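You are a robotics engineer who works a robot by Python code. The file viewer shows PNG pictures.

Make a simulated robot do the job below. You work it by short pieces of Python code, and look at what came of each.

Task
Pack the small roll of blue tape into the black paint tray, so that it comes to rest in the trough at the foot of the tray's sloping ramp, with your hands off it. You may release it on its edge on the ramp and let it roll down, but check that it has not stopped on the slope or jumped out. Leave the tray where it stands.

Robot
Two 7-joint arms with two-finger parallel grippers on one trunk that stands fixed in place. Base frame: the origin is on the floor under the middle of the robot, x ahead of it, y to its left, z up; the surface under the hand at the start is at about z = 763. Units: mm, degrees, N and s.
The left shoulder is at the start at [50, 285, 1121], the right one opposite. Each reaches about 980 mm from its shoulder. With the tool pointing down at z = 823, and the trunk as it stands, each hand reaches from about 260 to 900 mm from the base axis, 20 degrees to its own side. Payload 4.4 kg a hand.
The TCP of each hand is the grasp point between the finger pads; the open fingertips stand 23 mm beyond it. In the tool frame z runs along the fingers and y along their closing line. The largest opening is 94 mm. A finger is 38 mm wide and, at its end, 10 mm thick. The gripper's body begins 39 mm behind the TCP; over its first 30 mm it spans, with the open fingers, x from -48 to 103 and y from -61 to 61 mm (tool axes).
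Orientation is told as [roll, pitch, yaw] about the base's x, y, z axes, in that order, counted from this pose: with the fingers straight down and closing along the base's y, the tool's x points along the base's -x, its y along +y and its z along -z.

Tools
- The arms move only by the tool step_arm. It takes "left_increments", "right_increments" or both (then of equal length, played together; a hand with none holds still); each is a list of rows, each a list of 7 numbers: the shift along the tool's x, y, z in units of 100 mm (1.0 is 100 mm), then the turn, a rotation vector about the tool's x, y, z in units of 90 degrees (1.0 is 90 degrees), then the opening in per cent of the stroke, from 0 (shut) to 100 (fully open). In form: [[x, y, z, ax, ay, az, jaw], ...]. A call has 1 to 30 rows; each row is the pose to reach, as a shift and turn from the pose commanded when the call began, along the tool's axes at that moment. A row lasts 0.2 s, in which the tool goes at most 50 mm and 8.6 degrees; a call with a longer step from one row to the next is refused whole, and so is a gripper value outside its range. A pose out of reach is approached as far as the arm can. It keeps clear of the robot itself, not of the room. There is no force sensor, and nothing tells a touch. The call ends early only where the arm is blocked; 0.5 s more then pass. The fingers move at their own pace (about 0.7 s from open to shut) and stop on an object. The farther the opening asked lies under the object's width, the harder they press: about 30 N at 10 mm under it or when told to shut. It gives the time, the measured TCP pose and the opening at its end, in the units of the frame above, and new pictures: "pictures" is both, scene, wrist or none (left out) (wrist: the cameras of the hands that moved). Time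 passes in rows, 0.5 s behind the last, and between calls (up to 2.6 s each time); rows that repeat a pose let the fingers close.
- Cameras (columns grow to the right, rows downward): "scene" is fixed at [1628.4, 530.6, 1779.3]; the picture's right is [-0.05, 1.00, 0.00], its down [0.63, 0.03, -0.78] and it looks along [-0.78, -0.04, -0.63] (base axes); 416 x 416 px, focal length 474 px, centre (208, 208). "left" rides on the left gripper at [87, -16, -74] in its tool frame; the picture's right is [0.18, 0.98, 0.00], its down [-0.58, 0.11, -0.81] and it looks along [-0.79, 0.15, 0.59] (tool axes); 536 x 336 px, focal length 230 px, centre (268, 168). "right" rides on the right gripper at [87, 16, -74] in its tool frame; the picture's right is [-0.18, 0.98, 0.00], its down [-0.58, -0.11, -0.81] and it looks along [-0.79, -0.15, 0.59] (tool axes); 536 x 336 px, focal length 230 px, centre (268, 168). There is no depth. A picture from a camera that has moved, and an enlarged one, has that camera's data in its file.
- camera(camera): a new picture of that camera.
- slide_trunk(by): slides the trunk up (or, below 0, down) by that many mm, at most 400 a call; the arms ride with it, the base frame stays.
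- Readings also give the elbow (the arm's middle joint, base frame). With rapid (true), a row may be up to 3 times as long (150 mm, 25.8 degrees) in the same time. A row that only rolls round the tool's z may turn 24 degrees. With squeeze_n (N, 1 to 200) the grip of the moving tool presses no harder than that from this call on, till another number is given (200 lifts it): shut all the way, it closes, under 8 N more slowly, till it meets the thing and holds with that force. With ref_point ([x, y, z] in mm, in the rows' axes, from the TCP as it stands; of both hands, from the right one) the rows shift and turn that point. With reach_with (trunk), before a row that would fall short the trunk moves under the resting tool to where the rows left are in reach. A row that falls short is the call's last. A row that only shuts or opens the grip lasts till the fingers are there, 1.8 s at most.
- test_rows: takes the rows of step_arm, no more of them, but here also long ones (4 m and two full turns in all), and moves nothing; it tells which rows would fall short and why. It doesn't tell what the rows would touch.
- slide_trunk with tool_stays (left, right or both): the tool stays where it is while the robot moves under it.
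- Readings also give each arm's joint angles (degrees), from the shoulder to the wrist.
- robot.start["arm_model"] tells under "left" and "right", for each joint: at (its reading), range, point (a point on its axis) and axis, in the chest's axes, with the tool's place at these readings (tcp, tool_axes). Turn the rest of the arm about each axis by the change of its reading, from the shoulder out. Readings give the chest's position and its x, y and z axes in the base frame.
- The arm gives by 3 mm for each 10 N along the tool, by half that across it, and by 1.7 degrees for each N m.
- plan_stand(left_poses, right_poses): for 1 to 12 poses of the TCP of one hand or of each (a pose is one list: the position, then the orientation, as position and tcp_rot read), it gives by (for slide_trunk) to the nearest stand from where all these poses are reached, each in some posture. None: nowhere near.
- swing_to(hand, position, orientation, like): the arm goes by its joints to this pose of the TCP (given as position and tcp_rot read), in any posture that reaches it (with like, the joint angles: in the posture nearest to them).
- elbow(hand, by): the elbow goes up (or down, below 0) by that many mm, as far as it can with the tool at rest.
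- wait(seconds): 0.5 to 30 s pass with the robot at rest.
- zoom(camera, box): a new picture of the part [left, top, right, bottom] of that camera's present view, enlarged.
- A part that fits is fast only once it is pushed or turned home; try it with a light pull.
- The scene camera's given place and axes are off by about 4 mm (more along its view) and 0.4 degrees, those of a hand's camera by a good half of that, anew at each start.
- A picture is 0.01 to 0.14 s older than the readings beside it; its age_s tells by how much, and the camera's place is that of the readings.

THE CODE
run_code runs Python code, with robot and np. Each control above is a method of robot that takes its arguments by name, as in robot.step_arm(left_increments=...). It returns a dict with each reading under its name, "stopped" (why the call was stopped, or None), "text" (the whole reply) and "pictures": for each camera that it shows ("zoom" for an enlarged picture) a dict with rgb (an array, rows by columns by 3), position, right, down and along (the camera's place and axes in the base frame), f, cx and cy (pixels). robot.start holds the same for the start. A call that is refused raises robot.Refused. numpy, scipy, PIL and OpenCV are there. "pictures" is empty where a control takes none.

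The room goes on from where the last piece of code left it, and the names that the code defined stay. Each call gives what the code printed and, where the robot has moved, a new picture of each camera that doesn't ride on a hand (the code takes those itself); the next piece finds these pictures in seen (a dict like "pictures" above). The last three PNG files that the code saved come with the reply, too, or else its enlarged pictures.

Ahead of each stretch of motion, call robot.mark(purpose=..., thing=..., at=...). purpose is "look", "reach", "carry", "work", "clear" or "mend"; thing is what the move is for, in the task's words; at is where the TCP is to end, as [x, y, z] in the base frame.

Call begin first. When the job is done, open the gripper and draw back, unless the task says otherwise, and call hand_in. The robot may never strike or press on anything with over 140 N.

Request:
begin()

```text
The code runs in /workdir/runs/start0.
clock: 0.0
left_position: [400.6, 556.0, 1023.3]
left_tcp_rot: [0.1, 0.0, -0.1]
left_opening: 94.0
left_joint angles: [-5.9, 76.5, 25.0, 119.6, 87.2, -112.9, 25.4]
left_elbow: [56.1, 693.1, 1030.1]
right_position: [565.6, 30.2, 1099.1]
right_tcp_rot: [0.0, 0.0, 0.0]
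right_opening: 93.8
right_joint angles: [91.7, 9.9, -72.7, 87.3, -89.1, 107.7, -102.2]
right_elbow: [466.9, -339.0, 1140.3]
trunk travel left (down, up): [-200.0, 363.0]
chest position: [-0.8, -0.4, 1121.1]
chest axes: [[1.0, 0.0, 0.0], [0.0, 1.0, 0.0], [0.0, 0.0, 1.0]]
at 0 s; pictures: scene
```

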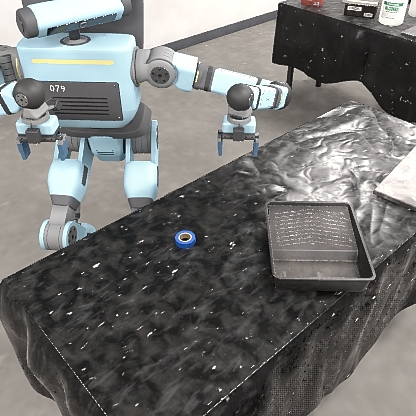

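```python
from PIL import Image
print(robot.start.keys())
for k,v in robot.start['pictures'].items():
    print(k,{a:b for a,b in v.items() if a!='rgb'})
z1=robot.zoom(camera='scene',box=[155,210,215,270])
z2=robot.zoom(camera='scene',box=[250,180,390,320])
for n,z in (('z1',z1),('z2',z2)):
    p=z['pictures']['zoom']; print(p['rgb'].shape,{a:b for a,b in p.items() if a!='rgb'})
    Image.fromarray(p['rgb']).save(n+'.png')
print(robot.start['arm_model'])
```

```text
dict_keys(['stopped', 'text', 'clock', 'left_position', 'left_tcp_rot', 'left_opening', 'left_joint angles', 'left_elbow', 'right_position', 'right_tcp_rot', 'right_opening', 'right_joint angles', 'right_elbow', 'trunk travel left (down, up)', 'chest position', 'chest axes', 'pictures', 'arm_model'])
scene {'position': array([1628.4,  530.6, 1779.3]), 'right': array([-0.0506,  0.9987,  0.    ]), 'down': array([ 0.6294,  0.0319, -0.7764]), 'along': array([-0.7754, -0.0393, -0.6302]), 'f': 474.4, 'cx': 208.0, 'cy': 208.0, 'age_s': 0.037}
right {'position': array([ 480.1,   46.6, 1172.8]), 'right': array([ 0.183 ,  0.9831, -0.0015]), 'down': array([ 0.5827, -0.1071,  0.8056]), 'along': array([ 0.7918, -0.1483, -0.5924]), 'f': 230.0, 'cx': 268.0, 'cy': 168.0, 'age_s': 0.038}
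left {'position': array([ 314.1,  539.5, 1097.7]), 'right': array([-1.849e-01,  9.828e-01, -9.000e-04]), 'down': array([0.5805, 0.1099, 0.8069]), 'along': array([ 0.793 ,  0.1486, -0.5908]), 'f': 230.0, 'cx': 268.0, 'cy': 168.0, 'age_s': 0.024}
(416, 416, 3) {'position': array([1628.4,  530.6, 1779.3]), 'right': array([-0.0506,  0.9987,  0.    ]), 'down': array([ 0.6294,  0.0319, -0.7764]), 'along': array([-0.7754, -0.0393, -0.6302]), 'f': 3289.3, 'cx': 367.5, 'cy': -13.9, 'age_s': 0.037}
(416, 416, 3) {'position': array([1628.4,  530.6, 1779.3]), 'right': array([-0.0506,  0.9987,  0.    ]), 'down': array([ 0.6294,  0.0319, -0.7764]), 'along': array([-0.7754, -0.0393, -0.6302]), 'f': 1409.7, 'cx': -124.8, 'cy': 83.2, 'age_s': 0.037}
{'left': {'at': [-5.88, 76.54, 25.04, 119.57, 87.2, -112.93, 25.35], 'range': [[-66.0, 170.0], [-23.0, 147.0], [-147.0, 147.0], [2.0, 144.0], [-164.0, 164.0], [-115.0, 115.0], [-172.0, 172.0]], 'point': [[50.0, 209.4, 0.0], [50.0, 285.0, 0.0], [47.0, 407.5, -29.2], [58.9, 695.4, -90.9], [174.3, 662.9, -42.0], [400.7, 555.6, 64.0], [400.7, 555.6, 9.0]], 'axis': [[0.0, -1.0, 0.0], [0.9947, 0.0, -0.1024], [0.0238, -0.9725, 0.2316], [0.3307, -0.2109, -0.9199], [-0.8323, 0.3942, -0.3896], [-0.4281, -0.9037, 0.0001], [0.0001, 0.0001, 1.0]], 'slides': [False, False, False, False, False, False, False], 'tcp': [400.7, 555.6, -98.0], 'tool_axes': [[-1.0, -0.0001, 0.0001], [-0.0001, 1.0, -0.0001], [-0.0001, -0.0001, -1.0]]}, 'right': {'at': [91.73, 9.9, -72.67, 87.31, -89.07, 107.68, -102.19], 'range': [[-66.0, 170.0], [-23.0, 147.0], [-147.0, 147.0], [2.0, 144.0], [-164.0, 164.0], [-115.0, 115.0], [-172.0, 172.0]], 'point': [[50.0, -209.4, 0.0], [50.0, -285.0, 0.0], [174.1, -306.7, 3.7], [466.7, -338.4, 18.5], [511.9, -223.5, 57.7], [566.6, 29.8, 140.4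], [566.6, 29.8, 85.4]], 'axis': [[0.0, -1.0, 0.0], [0.0301, 0.0, -0.9995], [0.9847, -0.1719, 0.0297], [-0.0799, -0.2935, 0.9526], [0.2011, 0.9313, 0.3038], [-0.9775, 0.2111, 0.0], [0.0, 0.0001, -1.0]], 'slides': [False, False, False, False, False, False, False], 'tcp': [566.6, 29.8, -21.6], 'tool_axes': [[-1.0, 0.0, 0.0], [0.0, 1.0, 0.0001], [0.0, 0.0001, -1.0]]}}
at 0 s; pictures: z1.png, z2.png
```

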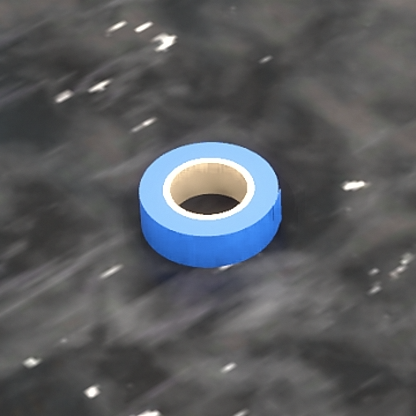

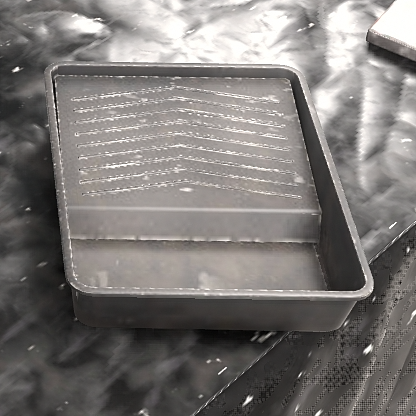

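```python
def ray(p,u,v):
    d=p['along']+p['right']*(u-p['cx'])/p['f']+p['down']*(v-p['cy'])/p['f']
    return p['position'],d/np.linalg.norm(d)
def onz(p,u,v,z):
    o,d=ray(p,u,v); return o+d*(z-o[2])/d[2]
def proj(p,X):
    d=np.array(X)-p['position']; a=d@p['along']
    return np.array([p['cx']+p['f']*(d@p['right'])/a,p['cy']+p['f']*(d@p['down'])/a])
P1=z1['pictures']['zoom'];P2=z2['pictures']['zoom']
for z in (763,780,785):
    print(z,onz(P1,209,188,z),onz(P1,139,190,z),onz(P1,279,188,z))
print(onz(P1,210,268,763),onz(P1,209,236,783))
for nm,uv in dict(bl=(46,63),br=(302,66),fl=(66,294),fr=(375,298)).items():
    print(nm,[onz(P2,*uv,z).round() for z in (810,825,840)])
print(onz(P2,78,326,763),onz(P2,342,330,763))
for c in ('left','right'):
    p=robot.camera(camera=c)['pictures'][c]
    Image.fromarray(p['rgb']).resize((1072,672),Image.LANCZOS).save(c+'.png')
p=robot.camera(camera='scene')['pictures']['scene']
Image.fromarray(p['rgb']).resize((1040,1040),Image.LANCZOS).save('scene.png')
```

```text
763 [527.43147085 402.46226065 763.        ] [530.3843947  370.73766533 763.        ] [525.81700264 434.32726863 763.        ]
780 [545.84775049 404.60566473 780.        ] [548.75127976 373.41173765 780.        ] [544.26028804 435.93765575 780.        ]
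785 [551.26430333 405.2360777  785.        ] [554.15330478 374.1982295  785.        ] [549.68478375 436.41129902 785.        ]
[579.57629299 407.50962444 763.        ] [580.11836121 407.72191906 783.        ]
bl [array([391., 658., 810.]), array([410., 656., 825.]), array([429., 654., 840.])]
br [array([382., 941., 810.]), array([401., 934., 825.]), array([420., 928., 840.])]
fl [array([735., 661., 810.]), array([748., 659., 825.]), array([762., 657., 840.])]
fr [array([725., 945., 810.]), array([739., 938., 825.]), array([753., 932., 840.])]
[731.36617351 676.76454975 763.        ] [723.74431026 924.56830964 763.        ]
at 0 s; pictures: left.png, right.png, scene.png
```

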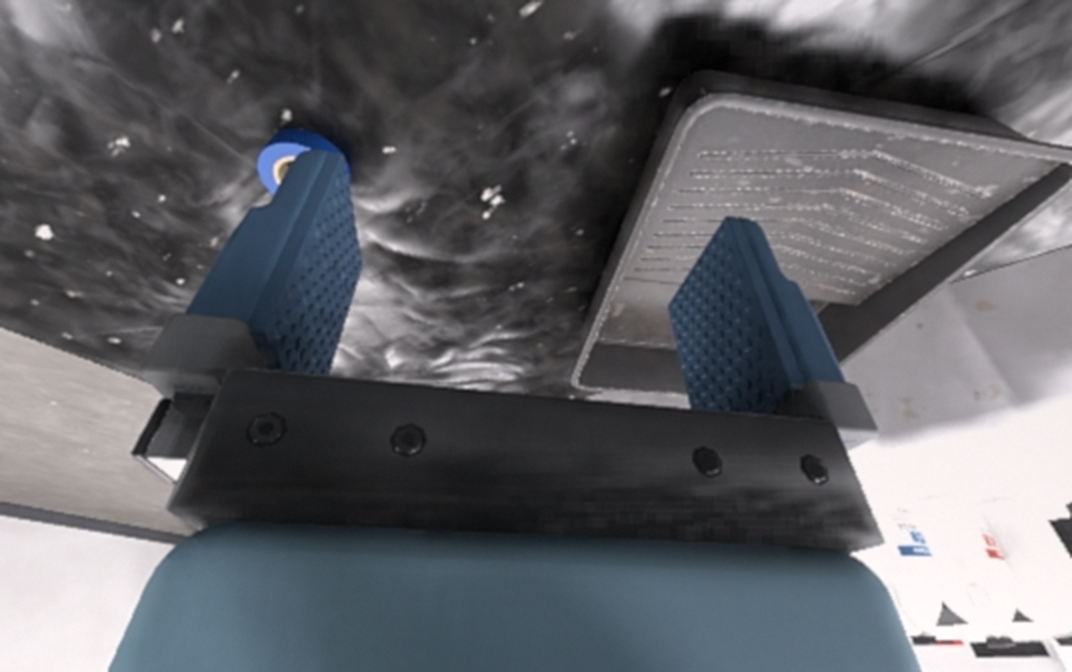

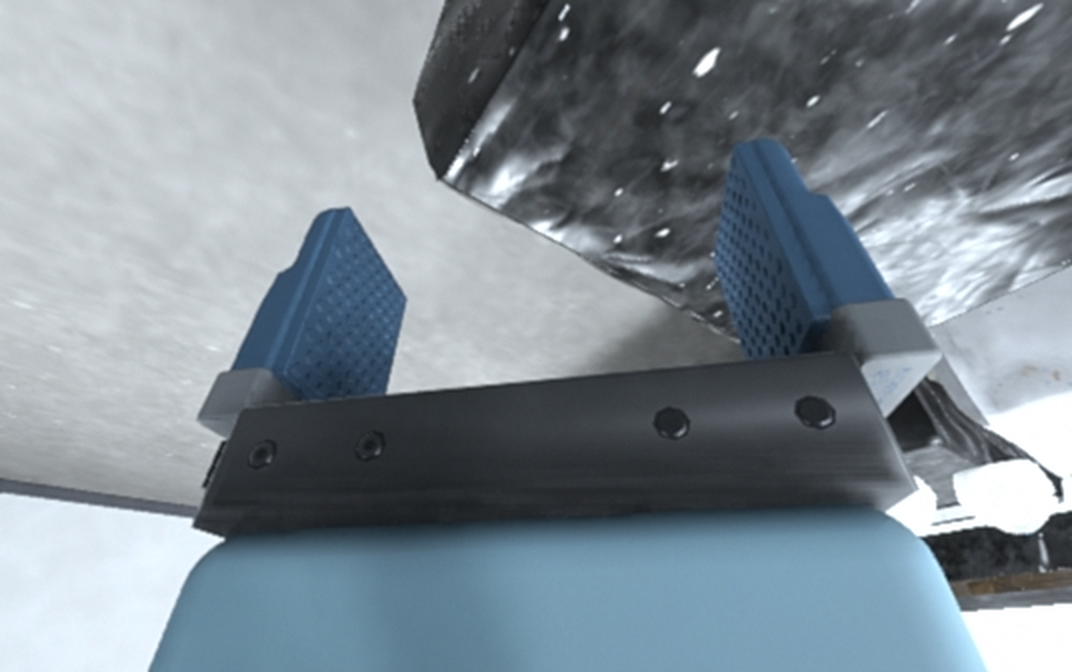

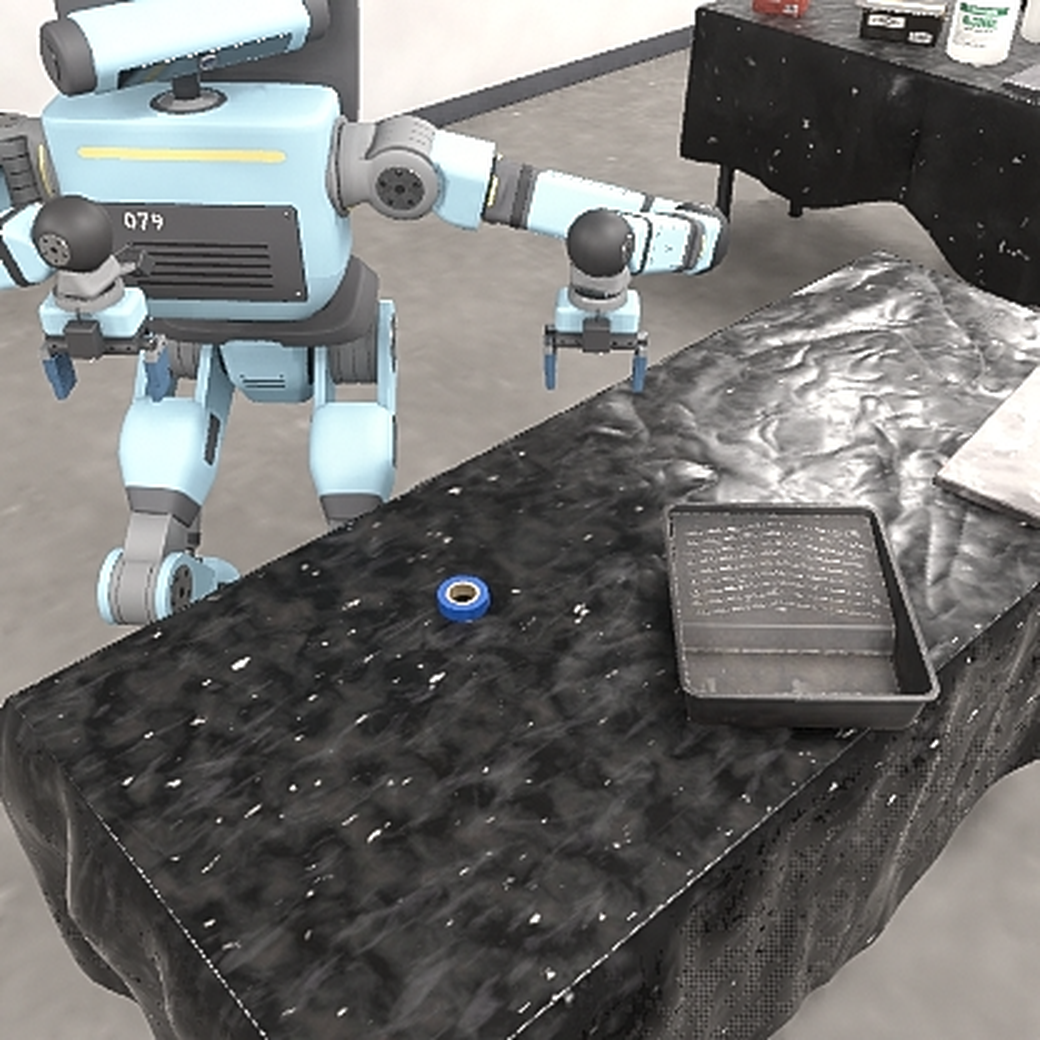

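```python
zl=robot.zoom(camera='left',box=[270,20,470,220])['pictures']['zoom']
Image.fromarray(zl['rgb']).resize((zl['rgb'].shape[1]*2,zl['rgb'].shape[0]*2),Image.LANCZOS).save('zl.png'); print(zl['rgb'].shape,{a:b for a,b in zl.items() if a!='rgb'})
zs=robot.zoom(camera='scene',box=[260,230,330,300])['pictures']['zoom']
Image.fromarray(zs['rgb']).resize((832,832),Image.LANCZOS).save('zs.png')
zs2=robot.zoom(camera='scene',box=[315,230,385,300])['pictures']['zoom']
Image.fromarray(zs2['rgb']).resize((832,832),Image.LANCZOS).save('zs2.png')
```

```text
(336, 536, 3) {'position': array([ 314.1,  539.5, 1097.7]), 'right': array([-1.849e-01,  9.828e-01, -9.000e-04]), 'down': array([0.5805, 0.1099, 0.8069]), 'along': array([ 0.793 ,  0.1486, -0.5908]), 'f': 386.3, 'cx': 96.6, 'cy': 248.6, 'age_s': 0.024}
at 0 s; pictures: zl.png, zs.png, zs2.png
```

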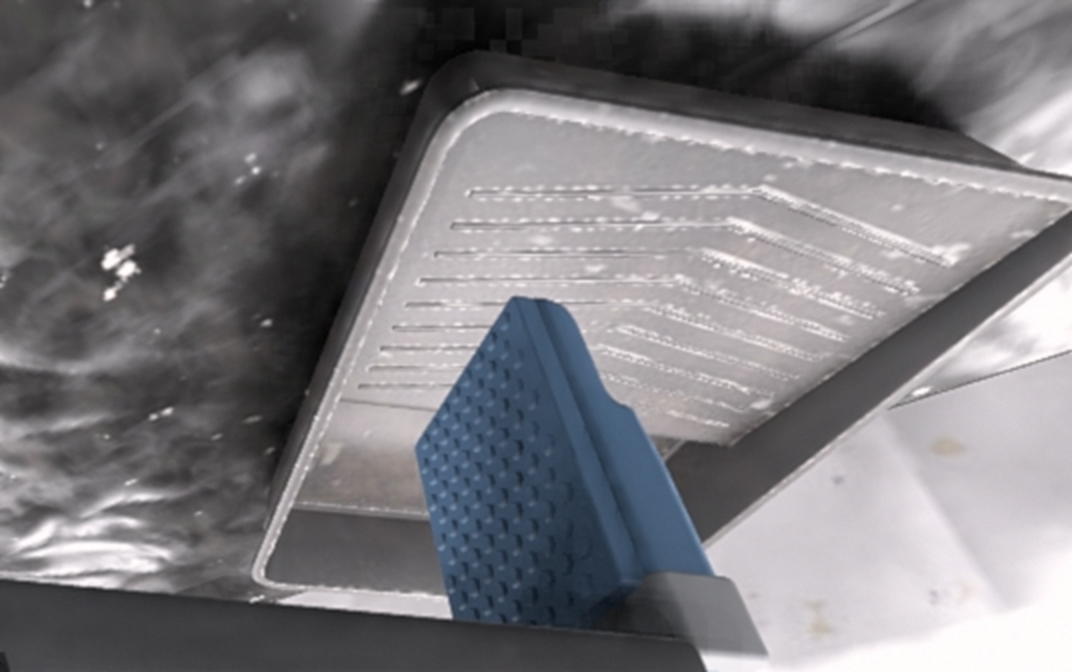

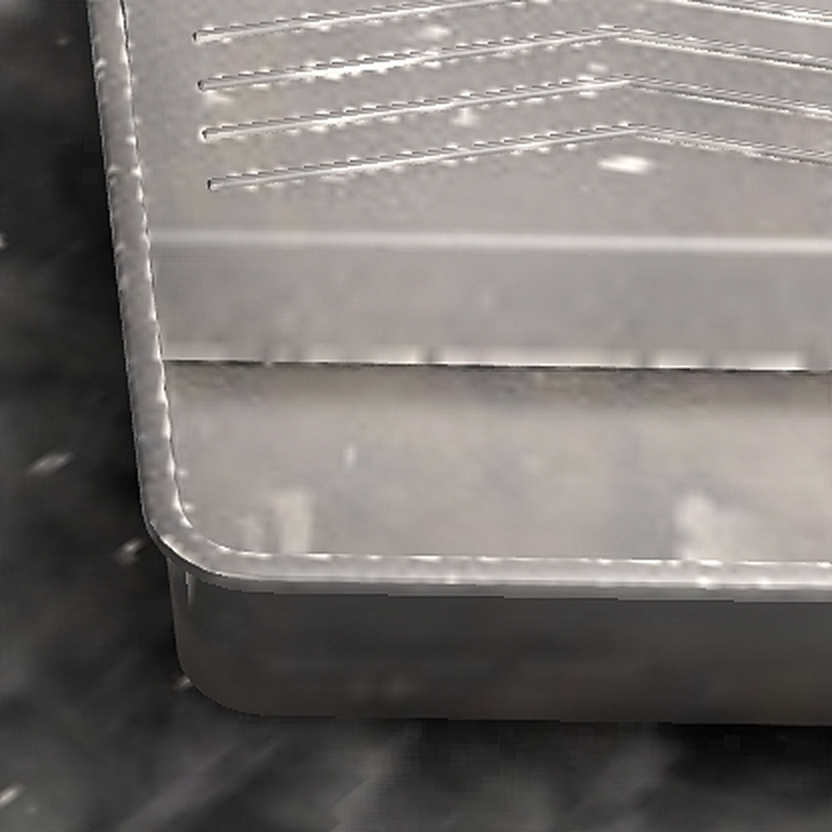

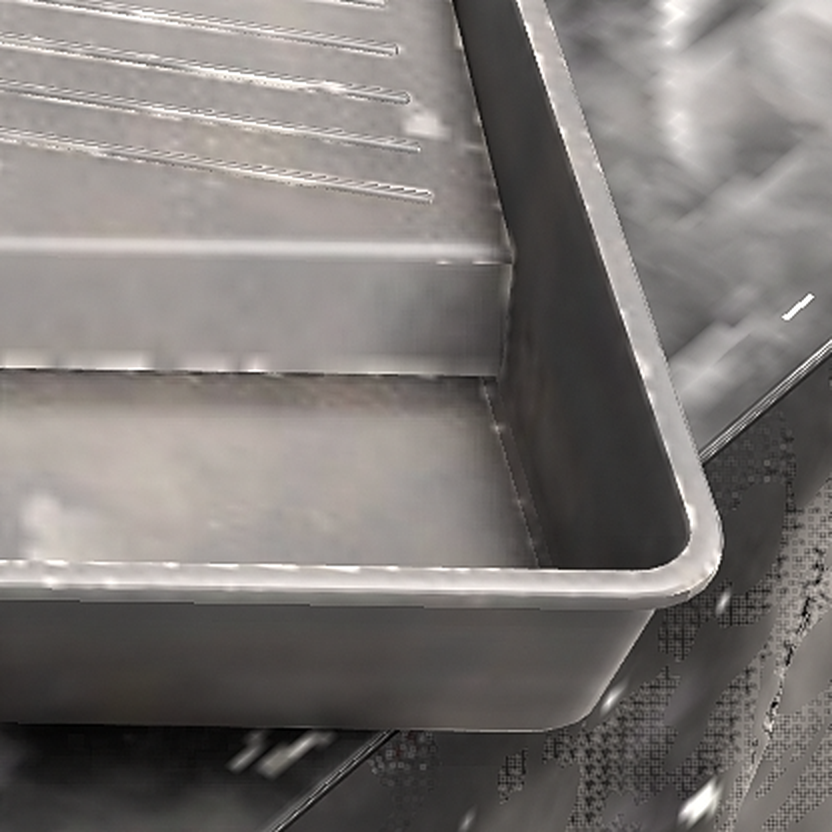

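```python
def tri(*obs):
    A=np.zeros((3,3));b=np.zeros(3);rs=[]
    for p,u,v in obs:
        o,d=ray(p,u,v);M=np.eye(3)-np.outer(d,d);A+=M;b+=M@o;rs.append((o,M))
    X=np.linalg.solve(A,b)
    return X.round(1),[round(float(np.linalg.norm(M@(X-o))),1) for o,M in rs]
print('far-left rim',tri((zs,165/2,553/2),(zl,257/2,582/2)))
print('near-left rim',tri((P2,49,66),(zl,468/2,103/2)))
print('rib9 left',tri((zs,209/2,184/2),(zl,360/2,386/2)))
print('rib9 right',tri((zs2,432/2,197/2),(zl,728/2,425/2)))
print('rib1 left',tri((P2,71,100),(zl,470/2,193/2)))
print('rib1 apex',tri((P2,174,86),(zl,762/2,189/2)))
print('ramp foot right',tri((zs2,513/2,255/2),(zl,733/2,446/2)))
for z in (763,766,770):
    print(z,'step foot',onz(zs,170/2,360/2,z).round(),onz(zs2,490/2,376/2,z).round(),'far floor edge',onz(zl,295/2,508/2,z).round(),onz(zl,425/2,519/2,z).round())
for z in (825,830,835):
    print(z,'far rim inner',onz(zs,260/2,552/2,z).round(),onz(zs2,630/2,569/2,z).round(),'left inner',onz(zs,165/2,380/2,z).round(),'right inner',onz(zs2,650/2,400/2,z).round())
L=robot.start['pictures']['left']
print('tape',tri((P1,209,188),(L,301/2,170/2)))
print(proj(L,[549,405,783])*2, proj(L,[549,374,783])*2, proj(L,[518,405,783])*2,proj(L,[518,405,763])*2)
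for y in (720,740,760,800):
  for pitch in (0,-10,-20):
    print(y,pitch,robot.plan_stand(left_poses=[[549,405,787,0,0,0],[685,y,792,0,pitch,0]])['text'])
```

```text
far-left rim (array([750.3, 663.7, 837.1]), [1.1, 1.1])
near-left rim (array([427.3, 656.7, 834.3]), [1.0, 1.0])
rib9 left (array([593.6, 684.5, 802.7]), [1.0, 1.0])
rib9 right (array([585.7, 904. , 801.3]), [0.5, 0.5])
rib1 left (array([466.3, 679.8, 820.1]), [0.5, 0.5])
rib1 apex (array([441.9, 790.3, 823.2]), [1.4, 1.4])
ramp foot right (array([603. , 921.7, 799.6]), [0.3, 0.3])
763 step foot [616. 678. 763.] [609. 922. 763.] far floor edge [763. 701. 763.] [758. 803. 763.]
766 step foot [619. 678. 766.] [612. 921. 766.] far floor edge [759. 700. 766.] [754. 800. 766.]
770 step foot [623. 677. 770.] [616. 919. 770.] far floor edge [753. 698. 770.] [749. 797. 770.]
825 far rim inner [738. 686. 825.] [731. 918. 825.] left inner [684. 667. 825.] right inner [677. 934. 825.]
830 far rim inner [743. 685. 830.] [736. 916. 830.] left inner [689. 667. 830.] right inner [682. 932. 830.]
835 far rim inner [747. 684. 835.] [741. 914. 835.] left inner [694. 666. 835.] right inner [687. 930. 835.]
tape (array([552.7, 403.4, 787.3]), [2.2, 2.2])
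[307.00629232 163.14297193] [263.65387571 156.34375299] [297.87199029 124.90701899] [306.18551952 110.38572753]
720 0 by: -100.0
720 -10 by: -100.0
720 -20 by: -100.0
740 0 by: None
740 -10 by: -100.0
740 -20 by: -100.0
760 0 by: None
760 -10 by: -100.0
760 -20 by: -100.0
800 0 by: None
800 -10 by: None
800 -20 by: -100.0
at 0 s; pictures: scene
```

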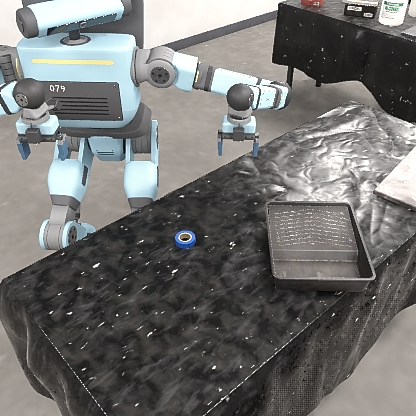

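```python
from scipy.spatial.transform import Rotation as Rot, Slerp
R0=np.diag([-1.,1,-1])
def Rm(rpy): return Rot.from_euler('xyz',rpy,degrees=True).as_matrix()@R0
cmd_p=np.array([400.7,555.6,1023.1]);cmd_R=Rm([0,0,0])
def row(p,R,jaw,p0=None,R_0=None):
    p0=cmd_p if p0 is None else p0; R_0=cmd_R if R_0 is None else R_0
    return list(R_0.T@(np.array(p)-p0)/100)+list(Rot.from_matrix(R_0.T@R).as_rotvec(degrees=True)/90)+[jaw]
print(Rm([0,-10,0])[:,2])
for x,y,rpy in ((680,745,[0,0,0]),(680,760,[0,0,0]),(680,780,[0,0,0]),(685,760,[0,-5,0]),(685,780,[0,-5,0]),(685,795,[0,-6,0])):
    R=Rm(rpy)
    rows=[row([549,405,870],R,100),row([549,405,790],R,100),row([549,405,890],R,60),row([x,y,890],R,60),row([x,y,793],R,60)]
    print(x,y,rpy,robot.test_rows(left_increments=rows)['text'])
```

```text
[ 0.17364818  0.         -0.98480775]
680 745 [0, 0, 0] left hand would fall short: row 4, 5 (row 4: joint 1 at its end (1 is at the shoulder); short by 27.0 mm and 0.0 degrees; another posture of the arm reaches the last pose; with reach_with the robot looks for a place from which the rows are in reach)
680 760 [0, 0, 0] left hand would fall short: row 4, 5 (row 4: joint 1, 5 at its end (1 is at the shoulder); short by 35.0 mm and 0.0 degrees; another posture of the arm reaches the last pose; with reach_with the robot looks for a place from which the rows are in reach)
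680 780 [0, 0, 0] left hand would fall short: row 4, 5 (row 4: joint 1, 5 at its end (1 is at the shoulder); short by 49.0 mm and 0.0 degrees; another posture of the arm reaches the last pose; with reach_with the robot looks for a place from which the rows are in reach)
685 760 [0, -5, 0] left hand would fall short: row 4, 5 (row 4: joint 1, 5 at its end (1 is at the shoulder); short by 24.0 mm and 0.0 degrees; another posture of the arm reaches the last pose; with reach_with the robot looks for a place from which the rows are in reach)
685 780 [0, -5, 0] left hand would fall short: row 4, 5 (row 4: joint 1 at its end (1 is at the shoulder); short by 40.0 mm and 0.0 degrees; another posture of the arm reaches the last pose; with reach_with the robot looks for a place from which the rows are in reach)
685 795 [0, -6, 0] left hand would fall short: row 4, 5 (row 4: joint 1, 5 at its end (1 is at the shoulder); short by 45.0 mm and 0.0 degrees; another posture of the arm reaches the last pose; with reach_with the robot looks for a place from which the rows are in reach)
at 0 s; pictures: scene
```

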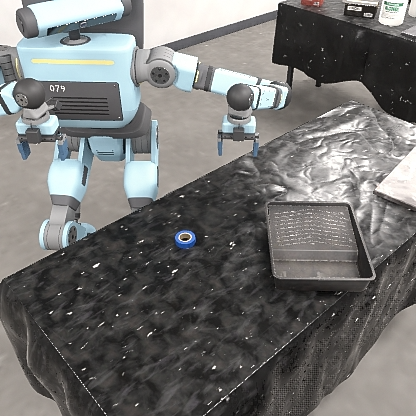

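```python
from scipy.optimize import least_squares
AM=robot.start['arm_model']['left']
q0=np.array(AM['at']);rng=np.array(AM['range']);PT=np.array(AM['point']);AX=np.array(AM['axis'])
chest=np.array(robot.start['chest position'])
def fk(q,dz=0):
    R=np.eye(3);t=np.zeros(3);pts=[]
    for i in range(7):
        pts.append(R@PT[i]+t)
        Ri=Rot.from_rotvec(AX[i]/np.linalg.norm(AX[i])*np.radians(q[i]-q0[i])).as_matrix()
        t=t+R@(PT[i]-Ri@PT[i]);R=R@Ri
    c=chest+[0,0,dz]
    return R@np.array(AM['tcp'])+t+c,R@np.array(AM['tool_axes']).T,np.array(pts)+c
def ik(p,R,qi,dz=0,ez=None,w=0.01):
    def f(q):
        a,b,pts=fk(q,dz)
        r=list(a-p)+list(Rot.from_matrix(b@R.T).as_rotvec(degrees=True)*5)+list(w*(q-qi))
        if ez is not None: r.append(0.1*(pts[3][2]-ez))
        return r
    s=least_squares(f,np.clip(qi,rng[:,0]+.1,rng[:,1]-.1),bounds=(rng[:,0],rng[:,1]))
    a,b,pts=fk(s.x,dz)
    return s.x,np.linalg.norm(a-p),pts[3]
np.set_printoptions(suppress=True,precision=1,linewidth=150)
for dz in (0,-100):
  for p in ([549,405,790],[549,405,880],[680,750,870],[680,750,793]):
    for ez in (950,1000,1050,1100,1150):
        q,e,el=ik(np.array(p,float),Rm([0,0,0]),np.array([60,50,-40,60,87,-90,25.]),dz,ez+dz)
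        print(dz,p,ez+dz,q,round(e,1),el)
```

```text
0 [549, 405, 790] 950 [ 41.5  57.3 -50.7 103.2  65.9 -91.5  36.8] 0.0 [217.6 629.8 950. ]
0 [549, 405, 790] 1000 [ 54.4  61.2 -68.2 103.2  71.7 -84.   39.6] 0.0 [231.1 643.8 999.9]
0 [549, 405, 790] 1050 [ 70.   62.8 -88.3 103.2  77.2 -76.5  41.8] 0.0 [ 246.7  648.8 1049.7]
0 [549, 405, 790] 1100 [  86.    61.6 -108.9  103.2   82.7  -68.7   43.2] 0.0 [ 264.5  645.1 1099.6]
0 [549, 405, 790] 1150 [  99.8   57.9 -127.5  103.2   88.6  -60.5   43.9] 0.0 [ 284.6  631.8 1149.6]
0 [549, 405, 880] 950 [  42.5   55.8  -39.6  107.    68.4 -104.3   37.1] 0.0 [227.2 624.9 950.1]
0 [549, 405, 880] 1000 [ 53.2  61.  -54.7 107.   74.4 -96.8  39.7] 0.0 [ 230.5  644.1 1000. ]
0 [549, 405, 880] 1050 [ 67.4  64.3 -73.1 107.   79.8 -89.4  41.4] 0.0 [ 235.9  654.5 1049.8]
0 [549, 405, 880] 1100 [ 84.1  65.1 -93.8 107.   84.9 -82.   42.4] 0.0 [ 243.2  657.  1099.7]
0 [549, 405, 880] 1150 [ 100.2   63.3 -114.1  107.    90.1  -74.4   42.7] 0.0 [ 252.4  651.6 1149.6]
0 [680, 750, 870] 950 [  59.6   33.7   14.    37.8    3.8 -102.8  -35.2] 0.2 [358.1 521.6 962.5]
0 [680, 750, 870] 1000 [ 62.2  47.3 -30.2  37.7  48.3 -96.4 -22. ] 0.0 [ 315.8  586.5 1000.4]
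0 [680, 750, 870] 1050 [ 72.6  53.3 -65.5  37.7  75.5 -88.2 -17.6] 0.0 [ 305.   610.6 1049.9]
0 [680, 750, 870] 1100 [  86.    54.3 -100.5   37.7   99.5  -79.8  -17.3] 0.0 [ 309.3  614.2 1099.4]
0 [680, 750, 870] 1150 [  98.7   50.  -137.4   37.7  127.2  -71.3  -21.1] 0.0 [ 328.5  597.6 1148.8]
0 [680, 750, 793] 950 [ 56.7  36.5   1.9  30.8  17.4 -93.1 -31.7] 0.1 [342.3 534.7 952.7]
0 [680, 750, 793] 1000 [ 63.2  47.5 -49.   30.7  63.6 -84.8 -22.1] 0.0 [ 318.3  584.1 1000.1]
0 [680, 750, 793] 1050 [ 75.3  50.5 -90.3  30.7  95.3 -76.1 -20.4] 0.0 [ 322.7  595.8 1049.4]
0 [680, 750, 793] 1100 [  88.4   46.8 -135.6   30.7  132.   -67.1  -24.5] 0.0 [ 346.2  581.3 1098.3]
0 [680, 750, 793] 1150 [  91.    45.  -147.    31.3  142.3  -65.   -26.5] 0.7 [ 354.2  573.8 1109.5]
-100 [549, 405, 790] 850 [  42.9   55.5  -38.5  107.3   68.7 -105.8   37.1] 0.0 [229.4 623.8 850.1]
-100 [549, 405, 790] 900 [ 53.3  60.9 -53.3 107.3  74.7 -98.2  39.7] 0.0 [231.6 643.5 900. ]
-100 [549, 405, 790] 950 [ 67.3  64.2 -71.5 107.3  80.1 -90.8  41.4] 0.0 [235.8 654.6 949.9]
-100 [549, 405, 790] 1000 [ 83.9  65.3 -92.1 107.3  85.2 -83.4  42.3] 0.0 [242.  657.6 999.7]
-100 [549, 405, 790] 1050 [ 100.2   63.7 -112.6  107.3   90.4  -75.9   42.6] 0.0 [ 250.   652.9 1049.6]
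-100 [549, 405, 880] 850 [  51.3   55.   -36.1  108.    74.7 -115.    39.4] 0.3 [255.  621.7 877.1]
-100 [549, 405, 880] 900 [  55.5   57.8  -42.4  108.    77.7 -111.4   40.4] 0.0 [251.7 632.6 900. ]
-100 [549, 405, 880] 950 [  67.2   62.6  -58.4  108.    83.4 -103.6   41.8] 0.0 [245.5 649.5 949.9]
-100 [549, 405, 880] 1000 [ 82.4  65.3 -77.6 108.   88.7 -96.1  42.3] 0.0 [241.4 657.9 999.8]
-100 [549, 405, 880] 1050 [ 99.4  65.5 -98.7 108.   93.7 -88.7  42.2] 0.0 [ 239.2  658.6 1049.6]
-100 [680, 750, 870] 850 [  66.7   34.4   12.8   40.6    0.9 -111.5  -36.1] 0.9 [372.8 525.6 903.1]
-100 [680, 750, 870] 900 [  66.6   36.6    6.9   40.2    7.8 -111.2  -33.7] 0.1 [365.2 536.9 905.8]
-100 [680, 750, 870] 950 [  72.    50.4  -38.4   40.1   53.1 -103.5  -20.1] 0.0 [317.6 600.3 950.3]
-100 [680, 750, 870] 1000 [ 83.8  55.4 -72.6  40.1  78.3 -95.2 -16.3] 0.0 [302.9 619.2 999.8]
-100 [680, 750, 870] 1050 [  97.6   55.4 -106.2   40.1  100.3  -87.   -16.2] 0.0 [ 301.8  619.5 1049.4]
-100 [680, 750, 793] 850 [  61.    33.6   14.6   39.     2.4 -105.1  -35.6] 0.3 [362.  521.3 869.7]
-100 [680, 750, 793] 900 [ 62.5  46.3 -24.2  38.8  42.8 -99.9 -23. ] 0.0 [320.3 582.5 900.6]
-100 [680, 750, 793] 950 [ 72.2  53.3 -59.4  38.8  70.9 -91.7 -17.6] 0.0 [304.4 611.  949.9]
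-100 [680, 750, 793] 1000 [ 85.4  55.2 -93.5  38.8  94.1 -83.4 -16.5] 0.0 [304.6 617.9 999.5]
-100 [680, 750, 793] 1050 [  98.6   52.2 -128.7   38.8  118.9  -75.   -19. ] 0.0 [ 318.1  606.6 1049. ]
at 0 s; pictures: none, as the robot has not moved
```

```python
R=Rm([0,0,0])
def lin(pts,n):
    out=[]
    for a,b,k in zip(pts[:-1],pts[1:],n):
        for i in range(1,k+1): out.append(np.array(a)+(np.array(b)-np.array(a))*i/k)
    return out
for zc in (870,890):
    path=lin([cmd_p,[549,405,870],[549,405,790],[549,420,zc],[600,620,zc],[680,750,zc-10],[680,750,793]],[7,3,3,6,5,3])
    print(robot.test_rows(left_increments=[row(p,R,100) for p in path])['text'])
# joint-space swing preview
qg,e,el=ik(np.array([549,405,870.]),R,np.array([50,60,-55,107,74,-97,40.]),0,1000)
print(qg)
for s in np.linspace(0,1,9):
    a,b,pts=fk(q0+(qg-q0)*s); print(round(s,2),a,Rot.from_matrix(b@R0).as_euler('xyz',degrees=True),pts[3])
```

```text
left hand would fall short: row 23, 24, 25, 26, 27 (row 23: joint 1, 5 at its end (1 is at the shoulder); short by 12.0 mm and 0.0 degrees; another posture of the arm reaches the last pose; with reach_with the robot looks for a place from which the rows are in reach)
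left hand would fall short: row 24, 25, 26, 27 (row 24: joint 1, 5 at its end (1 is at the shoulder); short by 27.0 mm and 0.0 degrees; another posture of the arm reaches the last pose; with reach_with the robot looks for a place from which the rows are in reach)
[ 53.2  61.2 -56.  106.7  74.1 -95.4  39.6]
0.0 [ 399.9  555.2 1023.1] [-0.  0.  0.] [  58.1  695.  1030.2]
0.12 [417.6 546.  997.4] [-2.1  0.3  1.5] [  71.4  690.9 1015.2]
0.25 [436.6 532.3 972.9] [-3.7  0.6  2.4] [  88.   686.1 1002.4]
0.38 [456.4 514.6 950. ] [-4.7  0.9  2.8] [107.6 680.5 992.3]
0.5 [476.4 493.8 929.4] [-5.2  1.1  2.8] [129.7 674.4 985.5]
0.62 [496.  471.  911.1] [-5.   1.2  2.5] [153.6 667.6 982.6]
0.75 [514.8 447.6 895.1] [-4.1  1.   1.8] [178.8 660.3 983.9]
0.88 [532.5 425.1 881.5] [-2.4  0.7  1. ] [204.4 652.6 989.7]
1.0 [549. 405. 870.] [ 0. -0.  0.] [ 229.7  644.5 1000. ]
at 0 s; pictures: scene
```

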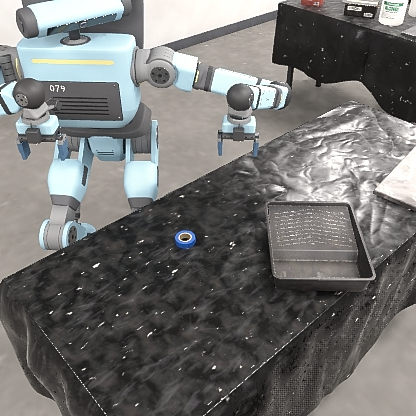

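```python
robot.mark(purpose='reach',thing='small roll of blue tape',at=[550,404,790])
r=robot.swing_to(hand='left',position=[550,404,860],orientation=[0,0,0],like=[53,61,-57,106,74,-94,40])
print(r['text'])
W1=robot.camera(camera='left')['pictures']['left']
Image.fromarray(W1['rgb']).resize((1072,672),Image.LANCZOS).save('left.png')
print({a:b for a,b in W1.items() if a!='rgb'})
```

```text
clock: 3.1
left_position: [551.2, 403.4, 859.8]
left_tcp_rot: [0.1, -0.1, 0.2]
left_opening: 94.0
left_joint angles: [52.3, 60.8, -56.2, 106.5, 73.2, -94.6, 39.8]
left_elbow: [230.3, 641.7, 996.7]
right_position: [565.6, 30.2, 1099.2]
right_tcp_rot: [0.0, 0.0, 0.0]
right_opening: 93.8
right_joint angles: [91.7, 9.9, -72.7, 87.3, -89.1, 107.7, -102.2]
right_elbow: [466.9, -339.0, 1140.3]
trunk travel left (down, up): [-200.0, 363.0]
chest position: [-0.8, -0.5, 1120.9]
chest axes: [[1.0, -0.0001, 0.0001], [0.0001, 1.0, 0.0001], [-0.0001, -0.0001, 1.0]]
{'position': array([463.3, 388.5, 934.6]), 'right': array([-0.2,  1. , -0. ]), 'down': array([0.6, 0.1, 0.8]), 'along': array([ 0.8,  0.2, -0.6]), 'f': 230.0, 'cx': 268.0, 'cy': 168.0, 'age_s': 0.025}
at 3 s; pictures: scene, left.png
```

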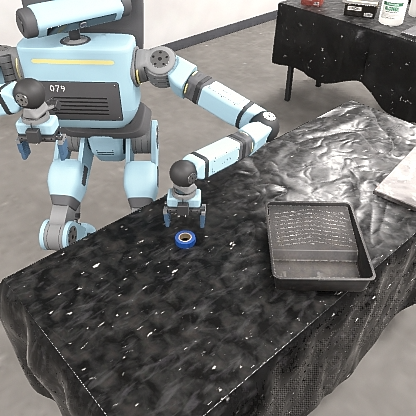

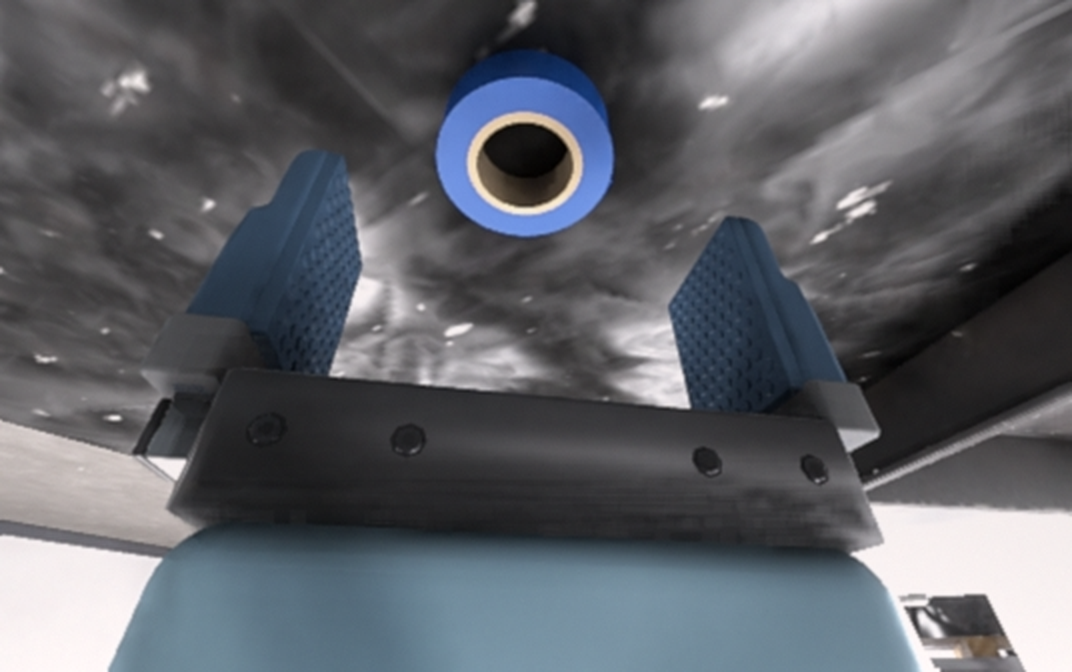

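```python
def circ(pts):
    pts=np.array(pts)[:,:2];A=np.c_[2*pts,np.ones(len(pts))];s=np.linalg.lstsq(A,(pts**2).sum(1),rcond=None)[0]
    return s[:2],2*np.sqrt(s[2]+s[0]**2+s[1]**2)
for z in (780,783,786,789):
    print(z,'wrist',circ([onz(W1,u/2,v/2,z) for u,v in ((436,155),(613,158),(525,77),(525,237))]),circ([onz(W1,u/2,v/2,z) for u,v in ((468,162),(582,163),(525,112),(525,214))]),
      'scene',circ([onz(P1,u,v,z) for u,v in ((139,190),(279,188),(209,142),(209,236))]),'near edge',onz(W1,525/2,77/2,z))
for z in (760,763,766): print(z,onz(W1,525/2,49/2,z),onz(P1,210,268,z))
# table height from paint specks
S0=robot.start['pictures']['scene']
print(tri((P1,353,186),(W1,712/2,102/2)),tri((P1,165,42),(W1,523/2,13/2)))
cmd_p=np.array([550,404,860.]);cmd_R=Rm([0,0,0])
for xy in ((680,750),(680,765),(675,780)):
    path=lin([cmd_p,[550,404,790],[555,430,880],[610,620,885],[xy[0],xy[1],870],[xy[0],xy[1],793],[xy[0]-10,xy[1]-10,900]],[3,3,6,5,3,4])
    print(xy,robot.test_rows(left_increments=[row(p,R,100) for p in path])['text'])
```

```text
780 wrist (array([565.8, 403.5]), np.float64(66.8552201900304)) (array([565.2, 403.6]), np.float64(43.12746568377206)) scene (array([546. , 404.6]), np.float64(62.430347963159676)) near edge [532.7 398.  780. ]
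783 wrist (array([563.8, 403.2]), np.float64(65.55790026396059)) (array([563.3, 403.3]), np.float64(42.29058083870696)) scene (array([549.2, 405. ]), np.float64(62.2429257236943)) near edge [531.3 397.8 783. ]
786 wrist (array([561.8, 402.9]), np.float64(64.2605803378829)) (array([561.3, 403. ]), np.float64(41.45369599359302)) scene (array([552.5, 405.4]), np.float64(62.055503484240695)) near edge [530.  397.6 786. ]
789 wrist (array([559.9, 402.7]), np.float64(62.963260411817174)) (array([559.3, 402.7]), np.float64(40.61681114849459)) scene (array([555.7, 405.8]), np.float64(61.86808124479709)) near edge [528.6 397.4 789. ]
760 [532.5 397.6 760. ] [576.5 407.1 760. ]
763 [531.3 397.5 763. ] [579.6 407.5 763. ]
766 [530.1 397.3 766. ] [582.7 407.9 766. ]
(array([532.3, 466.9, 770.8]), [1.7, 1.7]) (array([500.2, 387.4, 826.7]), [5.3, 5.3])
(680, 750) every row is in reach
(680, 765) every row is in reach
(675, 780) every row is in reach
at 3 s; pictures: scene
```

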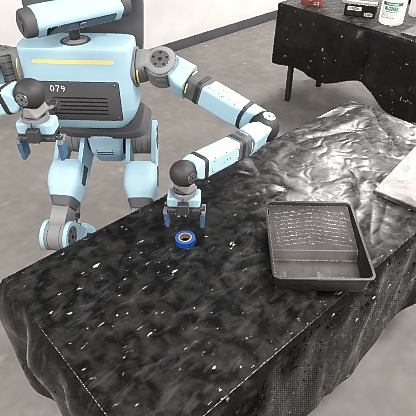

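```python
for a,b in (((388,150),(712,102)),((491,202),(857,203)),((287,116),(523,13)),((120,145),(125,88)),((161,198),(208,205)),((135,214),(156,235))):
    print(tri((L,a[0]/2,a[1]/2),(W1,b[0]/2,b[1]/2)))
zt=robot.zoom(camera='left',box=[198,10,328,130])['pictures']['zoom']
Image.fromarray(zt['rgb']).resize((1072,672),Image.LANCZOS).save('zt.png')
zg=robot.zoom(camera='scene',box=[150,185,220,255])['pictures']['zoom']
im=Image.fromarray(zg['rgb']).resize((832,832),Image.LANCZOS)
from PIL import ImageDraw
d=ImageDraw.Draw(im)
tcp=np.array(r['left_position'])
for sy in (-1,1):
  for yy in (47,57):
    for sx in (-19,19):
        u,v=proj(zg,tcp+[sx,sy*yy,-23])*2; d.ellipse([u-2,v-2,u+2,v+2],fill='red')
im.save('zg.png')
```

```text
(array([532.2, 464.4, 773.2]), [0.5, 0.5])
(array([562.5, 547.1, 773.7]), [2.7, 2.7])
(array([517.6, 394.8, 774.2]), [0.5, 0.5])
(array([558.8, 272.1, 783. ]), [0.0, 0.0])
(array([602.7, 282. , 784.8]), [0.5, 0.5])
(array([633.7, 245.4, 775.7]), [0.9, 0.9])
at 3 s; pictures: zt.png, zg.png
```

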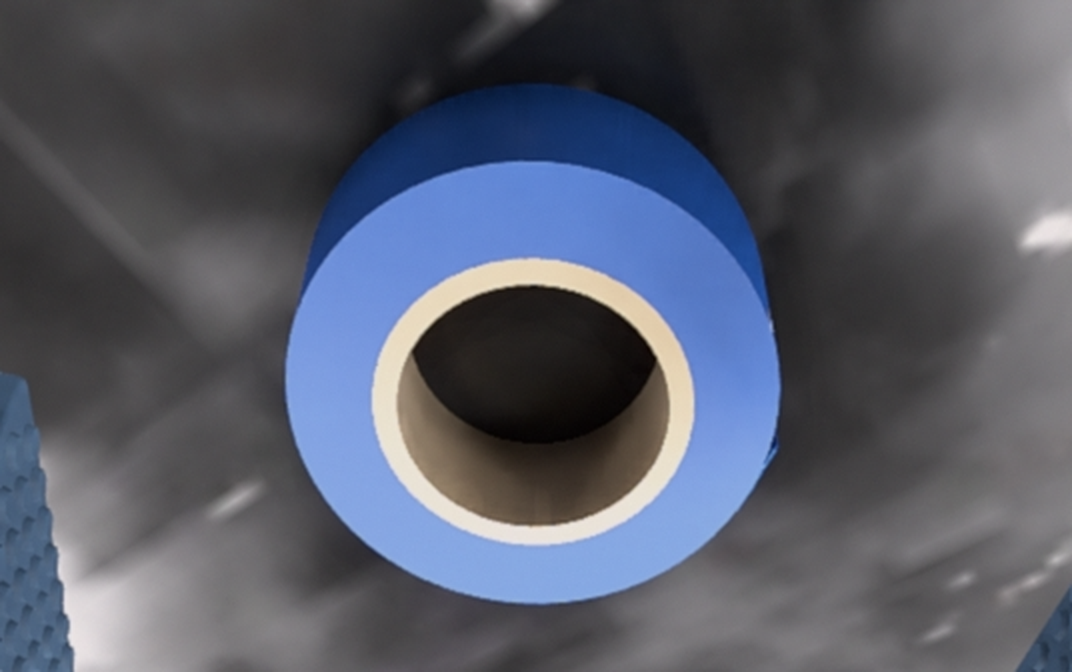

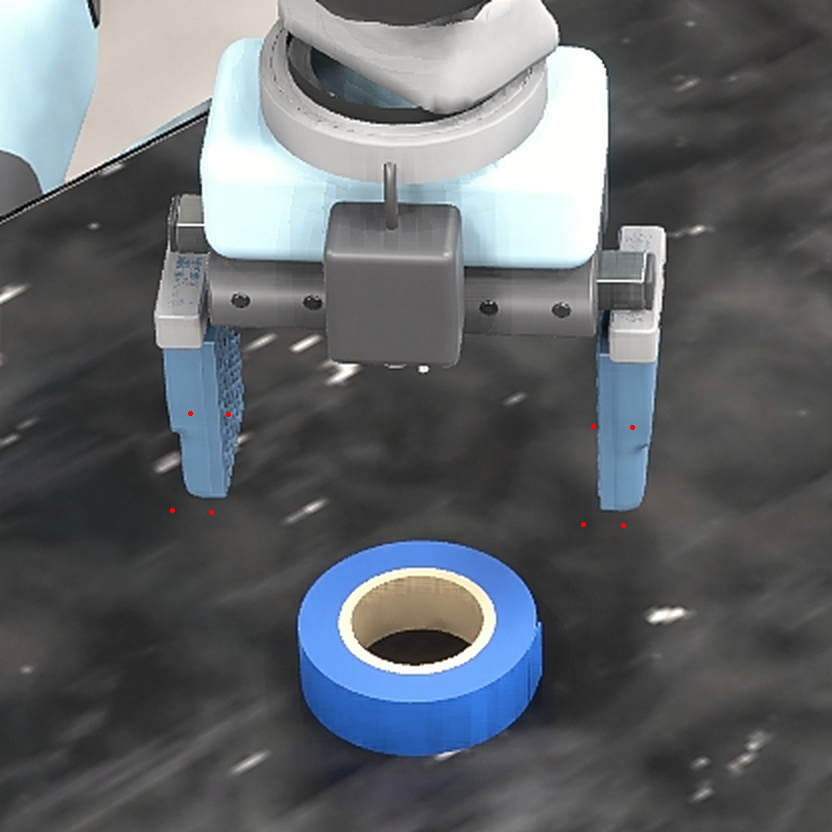

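```python
import cv2
def core_contour(p):
    a=p['rgb'].astype(int)
    blue=((a[...,2]-a[...,0])>35).astype(np.uint8)
    n,lab,st,_=cv2.connectedComponentsWithStats(blue)
    best=None
    for i in range(1,n):
        cs,h=cv2.findContours((lab==i).astype(np.uint8),cv2.RETR_CCOMP,cv2.CHAIN_APPROX_NONE)
        for c,hh in zip(cs,h[0]):
            if hh[3]>=0 and (best is None or cv2.contourArea(c)>cv2.contourArea(best[0])): best=(c,cs[hh[3]])
    return best[0][:,0]+0.5,best[1][:,0]+0.5
ci,co=core_contour(zt); si,so=core_contour(P1)
for z in (783,786,789,792,795):
    c,dw=circ([onz(zt,u,v,z) for u,v in ci]); c2,ds=circ([onz(P1,u,v,z) for u,v in si])
    cc,dwo=circ([onz(zt,u,v,z) for u,v in co if v>190 and not(u>375 and v<240)])
    cc2,dso=circ([onz(P1,u,v,z) for u,v in so if v<186])
    print(z,'core wrist',c,round(dw-0.2,2),'scene',c2,round(ds-0.5,2),'| outer wrist',cc,round(dwo+.2,2),'scene',cc2,round(dso+.5,2))
# plane sweep of the table's texture between the two hand pictures
def top(p,z,xs,ys):
    X,Y=np.meshgrid(xs,ys);D=np.stack([X,Y,np.full_like(X,z)],-1)-p['position'];a=D@p['along']
    u=p['cx']+p['f']*(D@p['right'])/a-.5;v=p['cy']+p['f']*(D@p['down'])/a-.5
    g=cv2.cvtColor(p['rgb'],cv2.COLOR_RGB2GRAY).astype(np.float32)
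    return cv2.remap(g,u.astype(np.float32),v.astype(np.float32),cv2.INTER_CUBIC)
for xs,ys in ((np.arange(480,550,1.),np.arange(440,530,1.)),(np.arange(480,560,1.),np.arange(260,360,1.))):
    out=[]
    for z in range(757,790,2):
        A=top(L,z,xs,ys);B=top(W1,z,xs,ys)
        A=cv2.GaussianBlur(A,(0,0),1)-cv2.GaussianBlur(A,(0,0),6);B=cv2.GaussianBlur(B,(0,0),1.5)-cv2.GaussianBlur(B,(0,0),6)
        out.append((z,round(float(np.corrcoef(A.ravel(),B.ravel())[0,1]),2)))
    print(out)
```

```text
783 core wrist [563.4 403.3] 42.69 scene [549.5 404.9] 40.98 | outer wrist [563.4 403.3] 65.4 scene [549.3 405. ] 63.01
786 core wrist [561.5 403. ] 41.85 scene [552.7 405.3] 40.85 | outer wrist [561.5 403. ] 64.11 scene [552.6 405.4] 62.82
789 core wrist [559.5 402.7] 41.0 scene [555.9 405.7] 40.73 | outer wrist [559.5 402.7] 62.82 scene [555.8 405.8] 62.63
792 core wrist [557.5 402.4] 40.15 scene [559.2 406.1] 40.6 | outer wrist [557.5 402.4] 61.53 scene [559.1 406.1] 62.44
795 core wrist [555.5 402.1] 39.3 scene [562.4 406.5] 40.48 | outer wrist [555.5 402.1] 60.24 scene [562.3 406.5] 62.25
[(757, -0.04), (759, -0.03), (761, -0.02), (763, 0.0), (765, 0.03), (767, 0.07), (769, 0.1), (771, 0.13), (773, 0.14), (775, 0.13), (777, 0.1), (779, 0.07), (781, 0.03), (783, 0.0), (785, -0.01), (787, -0.02), (789, -0.02)]
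[(757, 0.06), (759, 0.06), (761, 0.06), (763, 0.06), (765, 0.07), (767, 0.08), (769, 0.11), (771, 0.13), (773, 0.18), (775, 0.24), (777, 0.34), (779, 0.44), (781, 0.48), (783, 0.46), (785, 0.44), (787, 0.45), (789, 0.43)]
at 3 s; pictures: none, as the robot has not moved
```

```python
def go(pts,jaws,pictures='wrist',**kw):
    global cmd_p
    rows=[row(p,cmd_R,j) for p,j in zip(pts,jaws)]
    r=robot.step_arm(left_increments=rows,pictures=pictures,**kw)
    print(r['text'])
    if r['stopped'] is None: cmd_p=np.array(pts[-1],float)
    return r
def save(p,n): Image.fromarray(p['rgb']).resize((p['rgb'].shape[1]*2,p['rgb'].shape[0]*2),Image.LANCZOS).save(n+'.png')
G=np.array([558,403,798.])
robot.mark(purpose='reach',thing='small roll of blue tape',at=list(G))
pts=[[553,403.6,848],[556.5,403.2,829],[558,403,811],[558,403,801],G,G]
r=go(pts,[97,93,90,88,88,55])
W2=r['pictures']['left'];save(W2,'left')
zg=robot.zoom(camera='scene',box=[150,195,220,265])['pictures']['zoom'];save(zg,'zg')
```

```text
clock: 5.1
left_position: [557.8, 403.1, 797.7]
left_tcp_rot: [0.0, 0.2, 0.2]
left_opening: 60.6
left_joint angles: [48.2, 58.5, -58.2, 102.3, 69.0, -89.3, 38.1]
left_elbow: [231.0, 634.0, 972.6]
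right_position: [565.6, 30.2, 1099.1]
right_tcp_rot: [0.0, 0.0, 0.0]
right_opening: 93.8
right_joint angles: [91.7, 9.9, -72.7, 87.3, -89.1, 107.7, -102.2]
right_elbow: [466.9, -339.0, 1140.3]
left joints allow a turn about the tool's z of: [210.0, -150.0]
trunk travel left (down, up): [-200.0, 363.0]
chest position: [-0.8, -0.4, 1120.9]
chest axes: [[1.0, 0.0, 0.0], [0.0, 1.0, 0.0], [0.0, 0.0, 1.0]]
at 5 s; pictures: scene, left.png, zg.png
```

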